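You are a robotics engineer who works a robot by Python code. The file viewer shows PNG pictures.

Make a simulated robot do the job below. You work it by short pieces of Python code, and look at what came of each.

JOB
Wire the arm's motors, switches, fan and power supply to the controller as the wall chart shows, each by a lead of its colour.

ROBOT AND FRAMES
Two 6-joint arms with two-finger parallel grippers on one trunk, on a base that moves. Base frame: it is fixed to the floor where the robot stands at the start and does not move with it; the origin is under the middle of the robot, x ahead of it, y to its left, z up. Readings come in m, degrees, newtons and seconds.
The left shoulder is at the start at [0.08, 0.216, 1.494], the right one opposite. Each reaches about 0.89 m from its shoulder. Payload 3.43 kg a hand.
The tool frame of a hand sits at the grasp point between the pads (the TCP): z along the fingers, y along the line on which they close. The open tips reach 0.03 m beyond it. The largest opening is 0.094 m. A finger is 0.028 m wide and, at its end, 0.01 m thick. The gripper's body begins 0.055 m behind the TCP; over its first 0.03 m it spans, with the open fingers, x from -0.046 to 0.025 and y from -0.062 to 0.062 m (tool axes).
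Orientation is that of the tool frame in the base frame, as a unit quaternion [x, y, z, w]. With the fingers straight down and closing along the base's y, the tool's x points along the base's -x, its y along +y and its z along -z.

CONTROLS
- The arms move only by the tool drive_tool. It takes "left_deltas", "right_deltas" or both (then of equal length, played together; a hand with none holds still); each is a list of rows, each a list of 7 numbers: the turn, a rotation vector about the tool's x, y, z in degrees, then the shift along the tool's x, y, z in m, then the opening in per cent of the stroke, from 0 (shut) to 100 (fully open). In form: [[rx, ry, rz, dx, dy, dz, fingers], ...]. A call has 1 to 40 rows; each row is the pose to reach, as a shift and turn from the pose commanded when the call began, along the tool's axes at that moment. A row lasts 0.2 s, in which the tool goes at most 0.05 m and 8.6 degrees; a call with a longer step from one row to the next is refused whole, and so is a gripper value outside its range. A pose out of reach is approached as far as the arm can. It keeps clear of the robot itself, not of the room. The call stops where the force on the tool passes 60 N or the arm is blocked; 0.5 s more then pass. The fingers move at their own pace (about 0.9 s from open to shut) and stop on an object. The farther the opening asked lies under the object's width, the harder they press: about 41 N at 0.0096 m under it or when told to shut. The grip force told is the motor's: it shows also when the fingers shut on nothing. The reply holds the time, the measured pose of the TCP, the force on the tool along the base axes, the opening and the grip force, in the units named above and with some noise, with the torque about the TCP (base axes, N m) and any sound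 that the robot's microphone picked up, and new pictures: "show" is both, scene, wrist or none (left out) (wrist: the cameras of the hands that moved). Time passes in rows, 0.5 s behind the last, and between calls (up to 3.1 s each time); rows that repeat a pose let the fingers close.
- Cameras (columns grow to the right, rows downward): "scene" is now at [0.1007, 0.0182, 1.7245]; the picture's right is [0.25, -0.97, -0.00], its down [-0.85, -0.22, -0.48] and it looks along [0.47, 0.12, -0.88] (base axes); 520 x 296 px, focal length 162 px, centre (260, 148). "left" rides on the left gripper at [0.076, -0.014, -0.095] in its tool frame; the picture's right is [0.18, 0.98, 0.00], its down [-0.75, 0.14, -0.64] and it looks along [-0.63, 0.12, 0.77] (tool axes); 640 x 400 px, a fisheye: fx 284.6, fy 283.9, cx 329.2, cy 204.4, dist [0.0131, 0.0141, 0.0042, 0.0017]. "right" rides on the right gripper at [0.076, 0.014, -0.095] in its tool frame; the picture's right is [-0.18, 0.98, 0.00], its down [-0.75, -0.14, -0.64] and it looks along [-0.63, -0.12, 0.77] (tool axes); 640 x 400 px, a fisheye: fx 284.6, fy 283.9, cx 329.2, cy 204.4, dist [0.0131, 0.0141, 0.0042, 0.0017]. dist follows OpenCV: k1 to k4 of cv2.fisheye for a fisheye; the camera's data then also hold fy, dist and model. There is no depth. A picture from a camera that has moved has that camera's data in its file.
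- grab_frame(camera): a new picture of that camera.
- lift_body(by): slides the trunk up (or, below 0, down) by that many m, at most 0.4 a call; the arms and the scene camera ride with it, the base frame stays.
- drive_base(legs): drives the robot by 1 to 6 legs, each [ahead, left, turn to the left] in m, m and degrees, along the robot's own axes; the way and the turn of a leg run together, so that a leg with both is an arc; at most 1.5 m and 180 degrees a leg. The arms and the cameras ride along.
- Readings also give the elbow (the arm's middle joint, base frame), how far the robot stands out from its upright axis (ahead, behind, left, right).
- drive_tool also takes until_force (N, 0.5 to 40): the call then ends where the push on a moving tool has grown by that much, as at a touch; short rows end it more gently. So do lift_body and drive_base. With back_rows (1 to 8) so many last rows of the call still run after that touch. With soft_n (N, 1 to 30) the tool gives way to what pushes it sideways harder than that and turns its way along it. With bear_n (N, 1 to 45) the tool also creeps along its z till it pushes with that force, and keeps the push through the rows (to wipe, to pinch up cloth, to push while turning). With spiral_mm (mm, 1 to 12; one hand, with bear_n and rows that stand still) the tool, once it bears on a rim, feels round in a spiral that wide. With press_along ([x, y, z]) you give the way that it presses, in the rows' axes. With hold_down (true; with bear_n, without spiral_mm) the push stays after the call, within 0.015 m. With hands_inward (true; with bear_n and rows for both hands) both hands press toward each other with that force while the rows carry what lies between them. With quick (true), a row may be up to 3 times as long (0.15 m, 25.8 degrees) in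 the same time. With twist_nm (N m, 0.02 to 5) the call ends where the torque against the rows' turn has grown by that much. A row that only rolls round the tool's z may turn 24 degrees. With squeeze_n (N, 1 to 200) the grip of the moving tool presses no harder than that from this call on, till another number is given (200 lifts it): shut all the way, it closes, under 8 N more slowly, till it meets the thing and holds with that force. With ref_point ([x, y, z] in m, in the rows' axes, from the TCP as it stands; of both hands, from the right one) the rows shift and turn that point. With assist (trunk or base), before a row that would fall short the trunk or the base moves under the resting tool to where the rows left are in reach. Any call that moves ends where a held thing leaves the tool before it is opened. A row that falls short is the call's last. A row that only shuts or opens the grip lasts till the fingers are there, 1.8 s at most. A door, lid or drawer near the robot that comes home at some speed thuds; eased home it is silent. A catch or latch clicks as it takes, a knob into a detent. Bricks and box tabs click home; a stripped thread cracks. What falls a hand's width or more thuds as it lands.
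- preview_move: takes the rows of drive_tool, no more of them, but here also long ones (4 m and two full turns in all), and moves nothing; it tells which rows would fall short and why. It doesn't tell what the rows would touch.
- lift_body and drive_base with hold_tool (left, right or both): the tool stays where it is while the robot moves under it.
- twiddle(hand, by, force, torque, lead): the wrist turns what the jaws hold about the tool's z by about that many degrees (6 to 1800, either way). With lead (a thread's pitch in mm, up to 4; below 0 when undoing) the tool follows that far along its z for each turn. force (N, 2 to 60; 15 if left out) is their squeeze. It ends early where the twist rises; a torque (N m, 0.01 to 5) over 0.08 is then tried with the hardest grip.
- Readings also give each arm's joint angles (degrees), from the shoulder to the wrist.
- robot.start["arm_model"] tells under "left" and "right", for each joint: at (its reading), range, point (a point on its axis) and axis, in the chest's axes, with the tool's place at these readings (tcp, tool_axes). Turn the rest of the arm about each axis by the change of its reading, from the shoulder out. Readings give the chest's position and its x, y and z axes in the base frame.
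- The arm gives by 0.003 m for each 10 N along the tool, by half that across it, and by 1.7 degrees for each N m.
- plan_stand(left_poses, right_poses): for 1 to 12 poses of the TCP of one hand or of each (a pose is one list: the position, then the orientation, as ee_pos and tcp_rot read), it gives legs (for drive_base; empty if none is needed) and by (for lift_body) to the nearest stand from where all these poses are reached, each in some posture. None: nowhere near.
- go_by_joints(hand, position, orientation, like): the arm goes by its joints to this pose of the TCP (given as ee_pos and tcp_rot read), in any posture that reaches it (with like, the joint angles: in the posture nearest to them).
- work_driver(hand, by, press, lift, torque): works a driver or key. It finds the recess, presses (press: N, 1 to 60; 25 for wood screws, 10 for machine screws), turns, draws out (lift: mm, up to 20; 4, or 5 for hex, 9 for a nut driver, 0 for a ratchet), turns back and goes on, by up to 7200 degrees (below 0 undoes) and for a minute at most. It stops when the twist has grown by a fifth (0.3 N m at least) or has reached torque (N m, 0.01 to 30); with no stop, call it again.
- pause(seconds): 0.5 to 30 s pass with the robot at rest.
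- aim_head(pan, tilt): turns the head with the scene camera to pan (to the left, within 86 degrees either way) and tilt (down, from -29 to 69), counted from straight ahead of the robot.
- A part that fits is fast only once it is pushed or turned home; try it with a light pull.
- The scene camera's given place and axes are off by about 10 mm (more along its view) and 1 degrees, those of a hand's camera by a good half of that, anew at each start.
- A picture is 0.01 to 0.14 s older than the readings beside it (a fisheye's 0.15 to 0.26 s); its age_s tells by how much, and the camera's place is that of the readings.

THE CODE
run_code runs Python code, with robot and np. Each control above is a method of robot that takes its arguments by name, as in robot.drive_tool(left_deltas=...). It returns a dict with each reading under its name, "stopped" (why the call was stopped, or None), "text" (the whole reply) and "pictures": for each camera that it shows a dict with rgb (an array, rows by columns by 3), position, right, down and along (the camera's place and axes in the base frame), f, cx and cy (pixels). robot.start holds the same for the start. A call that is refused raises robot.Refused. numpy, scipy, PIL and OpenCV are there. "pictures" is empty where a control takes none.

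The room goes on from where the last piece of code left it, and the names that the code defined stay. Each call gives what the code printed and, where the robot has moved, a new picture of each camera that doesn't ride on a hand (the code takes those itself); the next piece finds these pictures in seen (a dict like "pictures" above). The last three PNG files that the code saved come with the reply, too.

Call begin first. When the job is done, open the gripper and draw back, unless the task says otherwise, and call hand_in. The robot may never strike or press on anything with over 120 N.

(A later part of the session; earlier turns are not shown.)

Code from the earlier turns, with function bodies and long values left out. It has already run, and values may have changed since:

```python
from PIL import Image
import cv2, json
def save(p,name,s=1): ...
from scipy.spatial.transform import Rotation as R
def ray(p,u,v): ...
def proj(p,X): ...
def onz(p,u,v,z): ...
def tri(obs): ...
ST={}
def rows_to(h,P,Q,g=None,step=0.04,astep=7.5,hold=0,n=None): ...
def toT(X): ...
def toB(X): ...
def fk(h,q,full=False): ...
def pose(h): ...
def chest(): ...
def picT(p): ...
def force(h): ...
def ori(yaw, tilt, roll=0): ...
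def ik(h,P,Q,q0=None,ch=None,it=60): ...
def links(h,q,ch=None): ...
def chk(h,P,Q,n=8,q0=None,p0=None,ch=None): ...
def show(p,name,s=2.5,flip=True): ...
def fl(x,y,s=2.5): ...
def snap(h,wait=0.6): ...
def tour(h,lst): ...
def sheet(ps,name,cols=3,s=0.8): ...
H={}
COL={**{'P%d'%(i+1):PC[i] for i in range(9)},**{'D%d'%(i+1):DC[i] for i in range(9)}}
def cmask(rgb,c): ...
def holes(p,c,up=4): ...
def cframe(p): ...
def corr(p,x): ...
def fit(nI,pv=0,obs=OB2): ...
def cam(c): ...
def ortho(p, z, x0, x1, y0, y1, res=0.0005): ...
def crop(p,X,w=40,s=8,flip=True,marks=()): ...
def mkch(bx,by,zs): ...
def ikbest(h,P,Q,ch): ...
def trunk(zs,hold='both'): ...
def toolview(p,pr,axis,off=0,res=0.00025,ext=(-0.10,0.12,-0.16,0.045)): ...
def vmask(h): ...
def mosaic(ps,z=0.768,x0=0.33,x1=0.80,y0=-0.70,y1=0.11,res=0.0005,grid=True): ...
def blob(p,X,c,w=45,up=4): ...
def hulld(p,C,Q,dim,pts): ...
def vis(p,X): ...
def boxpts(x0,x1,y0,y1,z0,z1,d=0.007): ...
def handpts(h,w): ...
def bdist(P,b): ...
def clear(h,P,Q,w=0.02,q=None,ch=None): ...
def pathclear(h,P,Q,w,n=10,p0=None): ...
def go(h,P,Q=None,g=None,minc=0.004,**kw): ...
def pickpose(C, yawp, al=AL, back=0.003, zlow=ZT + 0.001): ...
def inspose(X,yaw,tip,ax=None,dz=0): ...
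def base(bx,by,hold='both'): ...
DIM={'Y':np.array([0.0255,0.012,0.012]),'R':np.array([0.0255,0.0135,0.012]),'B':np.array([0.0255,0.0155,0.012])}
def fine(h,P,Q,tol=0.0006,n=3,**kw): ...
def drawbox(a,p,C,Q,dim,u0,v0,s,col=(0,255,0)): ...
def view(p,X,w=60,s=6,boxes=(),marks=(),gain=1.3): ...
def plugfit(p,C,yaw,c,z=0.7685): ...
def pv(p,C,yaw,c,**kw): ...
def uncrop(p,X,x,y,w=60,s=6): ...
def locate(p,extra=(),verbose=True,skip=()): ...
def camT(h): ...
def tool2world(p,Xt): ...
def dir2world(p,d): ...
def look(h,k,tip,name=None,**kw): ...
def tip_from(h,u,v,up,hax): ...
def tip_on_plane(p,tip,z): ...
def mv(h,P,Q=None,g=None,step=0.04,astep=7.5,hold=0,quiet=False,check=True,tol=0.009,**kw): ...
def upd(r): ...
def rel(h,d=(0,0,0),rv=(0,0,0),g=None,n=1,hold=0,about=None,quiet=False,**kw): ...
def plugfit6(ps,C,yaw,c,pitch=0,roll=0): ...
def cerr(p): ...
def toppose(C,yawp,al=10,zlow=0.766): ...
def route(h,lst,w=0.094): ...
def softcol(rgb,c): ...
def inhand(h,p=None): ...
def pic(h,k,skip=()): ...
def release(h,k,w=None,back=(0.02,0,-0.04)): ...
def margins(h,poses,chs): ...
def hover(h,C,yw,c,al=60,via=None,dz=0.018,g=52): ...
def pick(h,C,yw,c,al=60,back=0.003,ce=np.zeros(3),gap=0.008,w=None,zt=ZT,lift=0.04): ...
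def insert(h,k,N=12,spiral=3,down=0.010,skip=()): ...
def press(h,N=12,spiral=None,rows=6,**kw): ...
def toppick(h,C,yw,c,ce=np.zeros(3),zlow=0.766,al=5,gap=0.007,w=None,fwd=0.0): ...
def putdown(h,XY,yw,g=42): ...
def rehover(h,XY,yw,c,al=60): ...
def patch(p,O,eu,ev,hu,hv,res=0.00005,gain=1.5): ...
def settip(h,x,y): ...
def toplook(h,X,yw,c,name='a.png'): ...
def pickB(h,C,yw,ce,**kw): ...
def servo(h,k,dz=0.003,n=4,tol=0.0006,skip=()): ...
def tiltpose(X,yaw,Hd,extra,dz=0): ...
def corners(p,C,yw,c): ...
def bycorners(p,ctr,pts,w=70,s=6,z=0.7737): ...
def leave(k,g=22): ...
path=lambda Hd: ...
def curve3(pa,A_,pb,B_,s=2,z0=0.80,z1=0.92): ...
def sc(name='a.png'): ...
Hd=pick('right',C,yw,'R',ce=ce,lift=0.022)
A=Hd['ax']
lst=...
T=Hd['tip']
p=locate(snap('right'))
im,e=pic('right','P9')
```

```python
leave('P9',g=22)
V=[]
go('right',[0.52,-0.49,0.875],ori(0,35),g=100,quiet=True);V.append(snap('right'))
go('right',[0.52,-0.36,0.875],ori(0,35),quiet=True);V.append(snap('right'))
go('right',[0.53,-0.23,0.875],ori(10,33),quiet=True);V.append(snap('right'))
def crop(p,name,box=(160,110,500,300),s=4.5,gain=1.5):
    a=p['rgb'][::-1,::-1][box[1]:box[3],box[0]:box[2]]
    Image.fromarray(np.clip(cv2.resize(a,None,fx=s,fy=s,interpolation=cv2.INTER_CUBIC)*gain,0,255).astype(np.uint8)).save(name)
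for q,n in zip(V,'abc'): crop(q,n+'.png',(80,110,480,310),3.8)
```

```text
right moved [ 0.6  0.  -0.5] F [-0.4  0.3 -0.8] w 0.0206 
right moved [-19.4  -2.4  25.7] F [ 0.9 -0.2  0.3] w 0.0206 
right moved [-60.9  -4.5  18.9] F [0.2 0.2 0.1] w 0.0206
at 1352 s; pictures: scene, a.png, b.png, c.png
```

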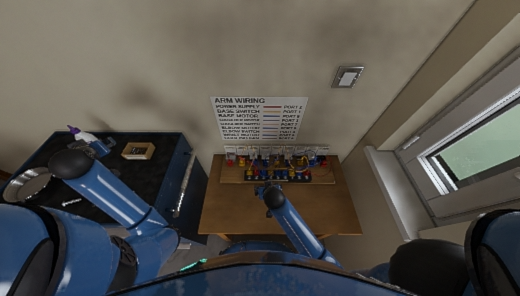

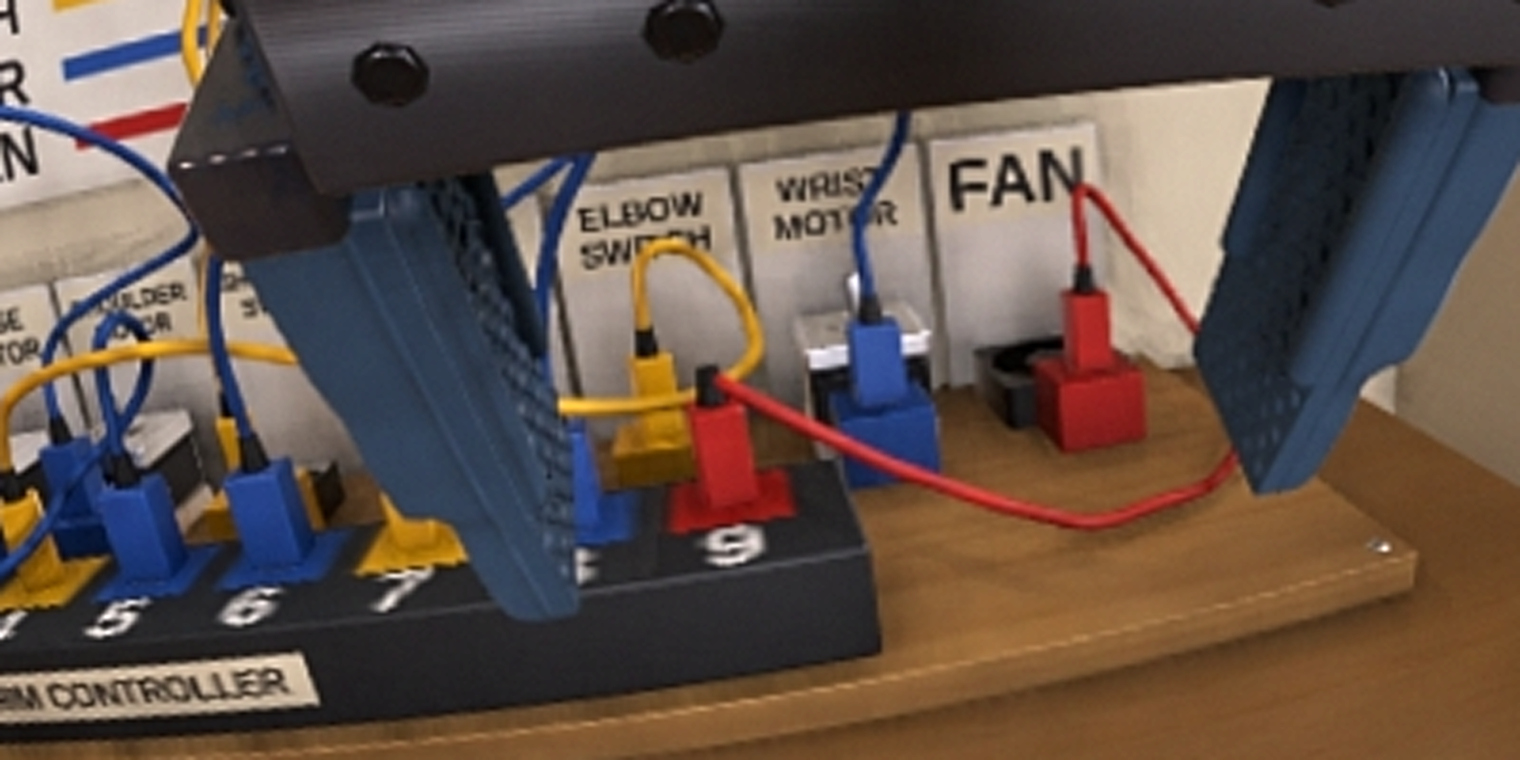

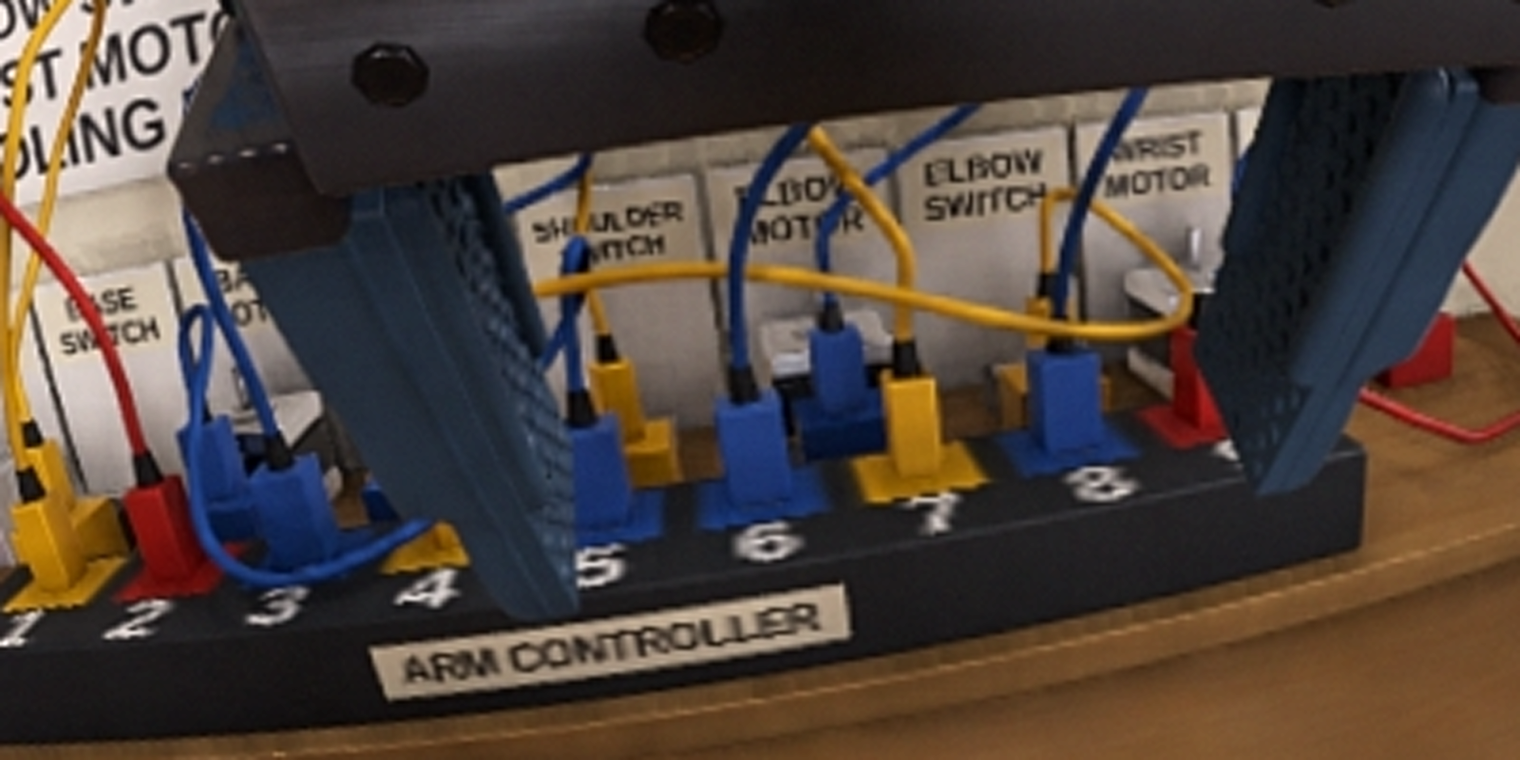

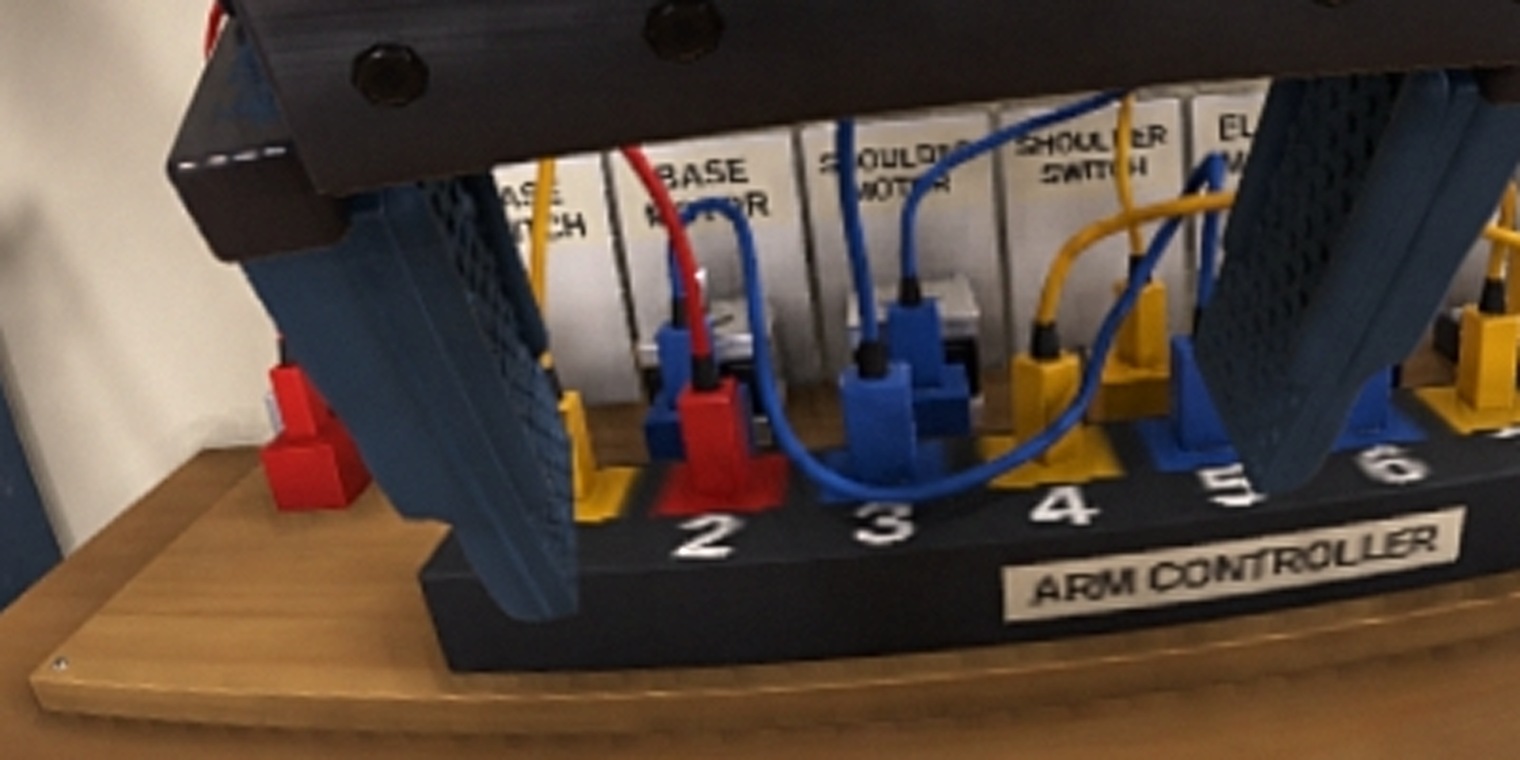

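```python
go('right',[0.50,-0.33,0.90],ori(5,35),quiet=True)
trunk(1.44)
print(route('right',[([0.50,-0.33,1.02],ori(0,62))]))
go('right',[0.50,-0.33,1.02],ori(0,62),quiet=True)
p=snap('right');show(p,'a.png',2.4)
go('right',[0.47,-0.33,1.0],ori(0,40),quiet=True)
p=snap('right');show(p,'b.png',2.4)
print(force('left'),force('right'),ST['left_gripper_width'],ST['right_gripper_width'])
```

```text
trunk None [ 0.1214 -0.201   1.4397] [0.5433 0.3823 1.1664] [ 0.5024 -0.3272  0.8991]
[ 0.5  -0.33  1.02] [-36. -34.   0. 130. -44. -49.  52.] 0.0 16.6 (0.1162, 'finger', 'table')
True
[-0.5882  0.2325  0.7   ] [-0.6551 -0.6252 -0.5   ] 0.0941 0.0938
at 1358 s; pictures: scene, a.png, b.png
```

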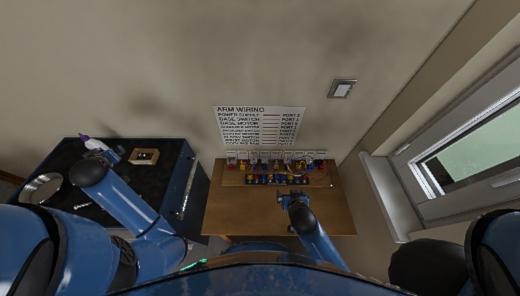

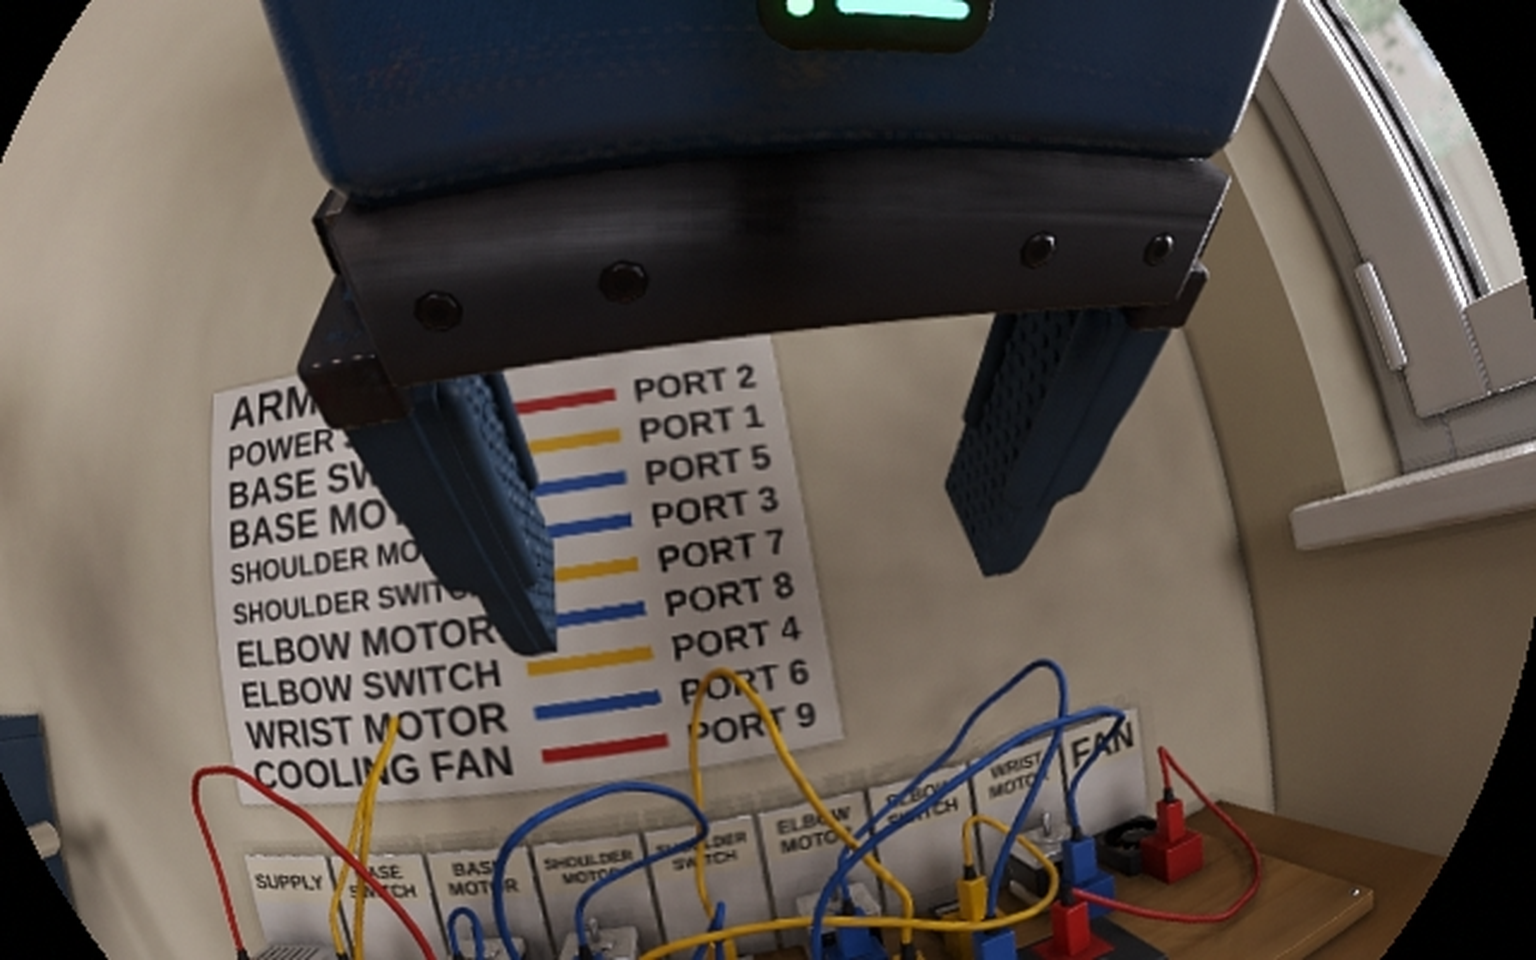

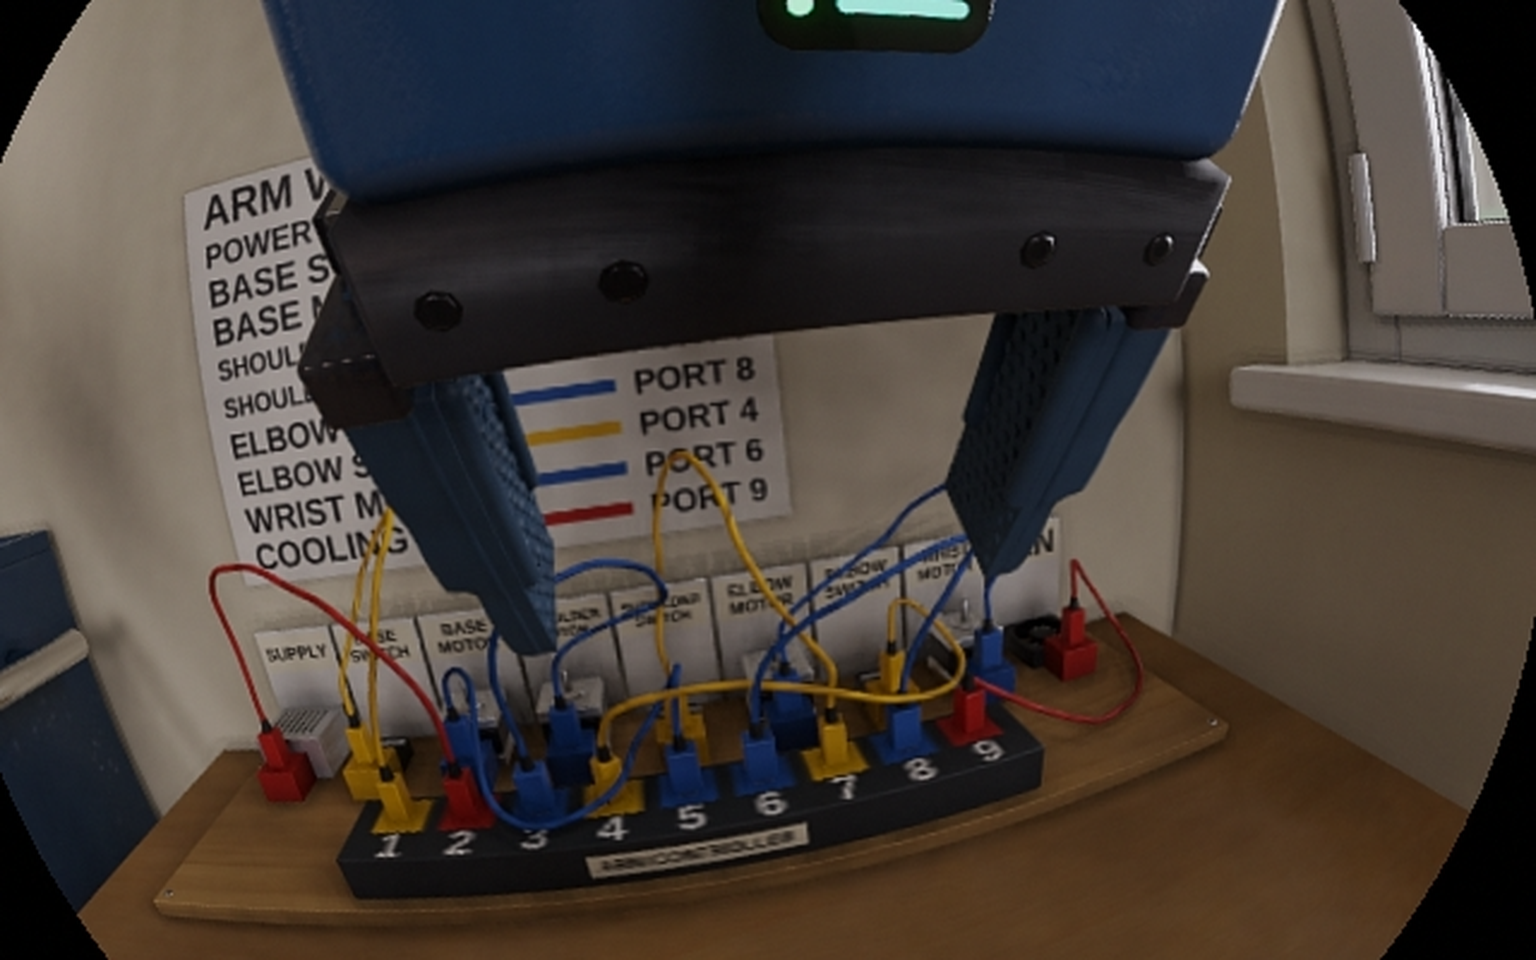

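```python
go('right',[0.50,-0.30,0.92],ori(0,30),quiet=True);V2=[snap('right')]
go('right',[0.50,-0.42,0.92],ori(0,30),quiet=True);V2.append(snap('right'))
go('right',[0.52,-0.20,0.92],ori(0,30),quiet=True);V2.append(snap('right'))
def ov(q,k):
    c=COL[k];Qb=R.from_matrix(np.array([[0,0,-1],[0,1,0],[1,0,0]],float).T@np.eye(3)) 
    Qb=R.from_euler('y',90,degrees=True)
    C=H[k]+[0,0,DIM[c][0]/2];w=int(0.03/np.linalg.norm(C-q['position'])*285)
    im=view(q,C,w=w,s=6,marks=[H[k]+[0,0,DIM[c][0]],H[k]+[-DIM[c][2]/2,0,0]],gain=1.6).copy()
    im=cv2.resize(im,(250,250),interpolation=cv2.INTER_AREA);cv2.putText(im,k,(4,22),0,0.7,(255,255,255),2);return im
sel={'P1':V[1],'P2':V[2],'P3':V[2],'P4':V[2],'P5':V[0],'P6':V[1],'P7':V[1],'P8':V[1],'P9':V[0],'D1':p,'D2':p,'D3':V2[1],'D4':V2[0],'D5':V[2],'D6':V[1],'D7':V[0],'D8':V[0],'D9':V[0]}
ims=[ov(q,k) for k,q in sel.items()]
Image.fromarray(np.vstack([np.hstack(ims[i:i+6]) for i in (0,6,12)])).save('a.png')
crop(V2[2],'b.png',(80,110,480,310),3.8)
go('right',[0.45,-0.36,0.98],ori(0,25),quiet=True)
print(pose('right')[0],force('right'),force('left'))
```

```text
[ 0.4475 -0.3608  0.9833] [ 0.7784 -0.7837  0.4   ] [ 0.2668 -0.6155 -0.3   ]
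at 1365 s; pictures: scene, a.png, b.png
```

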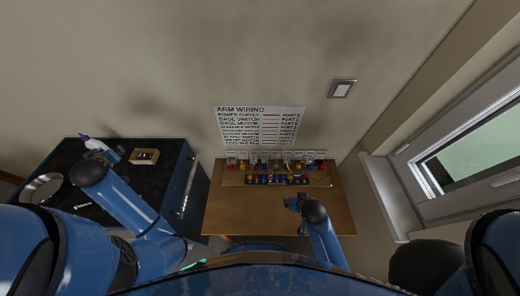

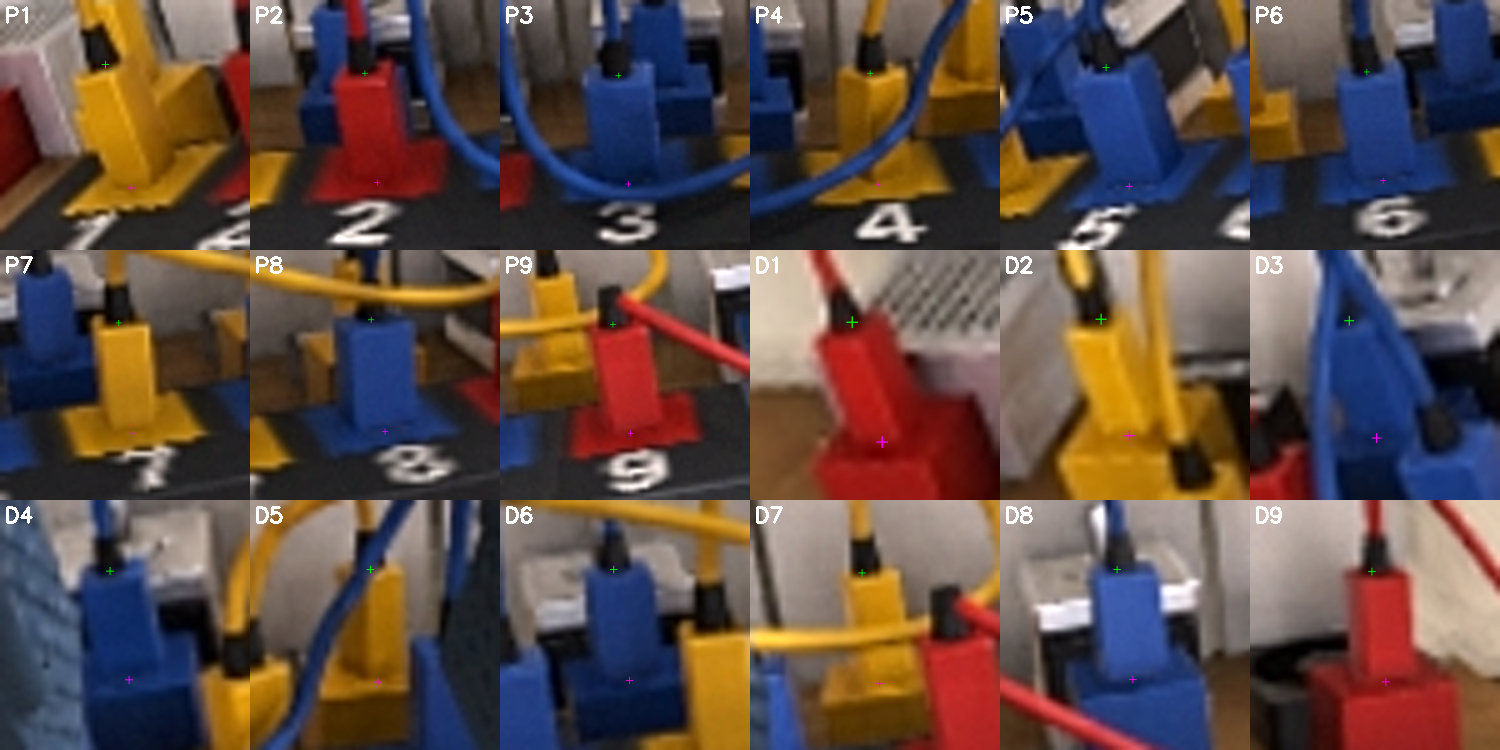

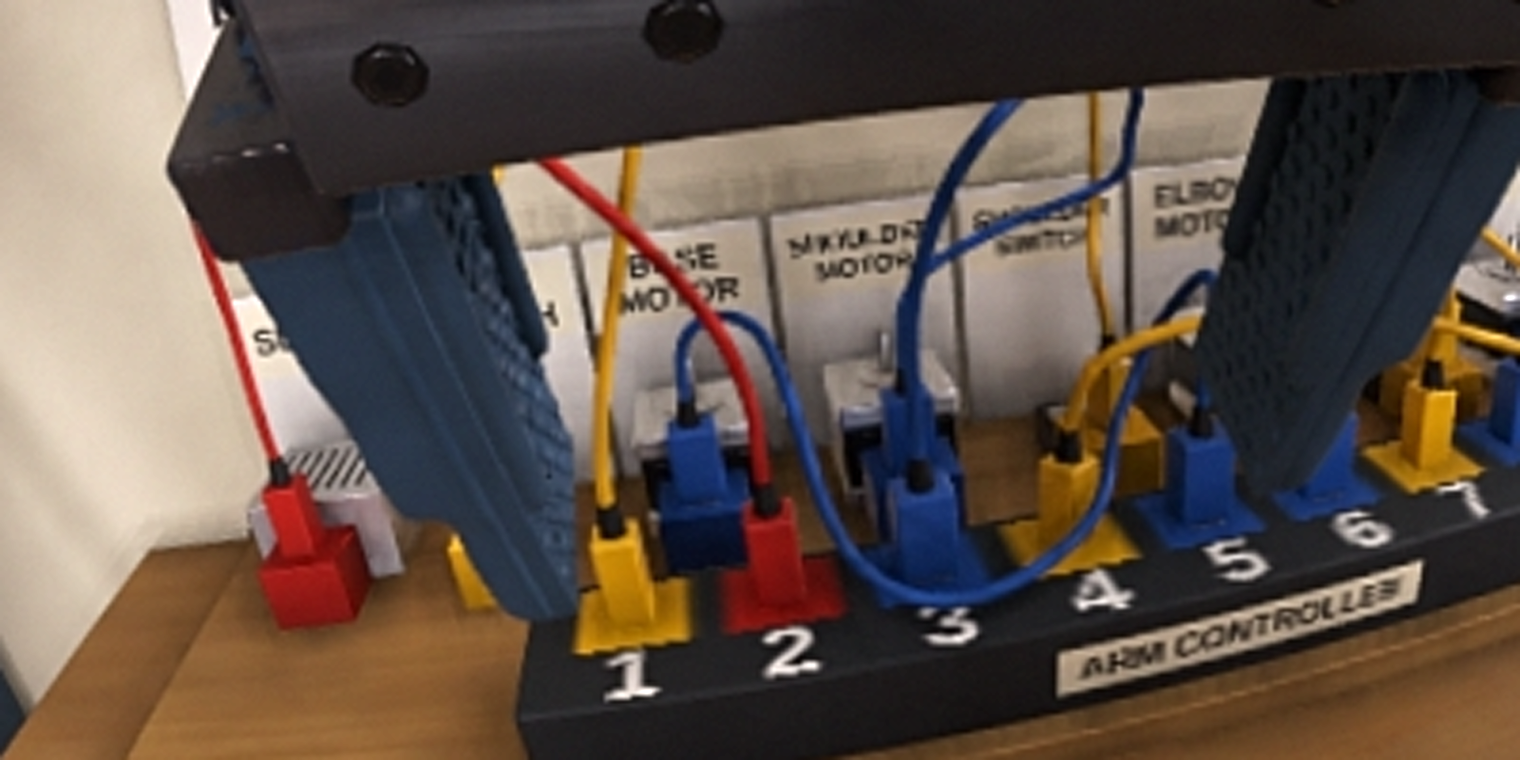

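Request:
hand_in()

```text
Handed in.
```

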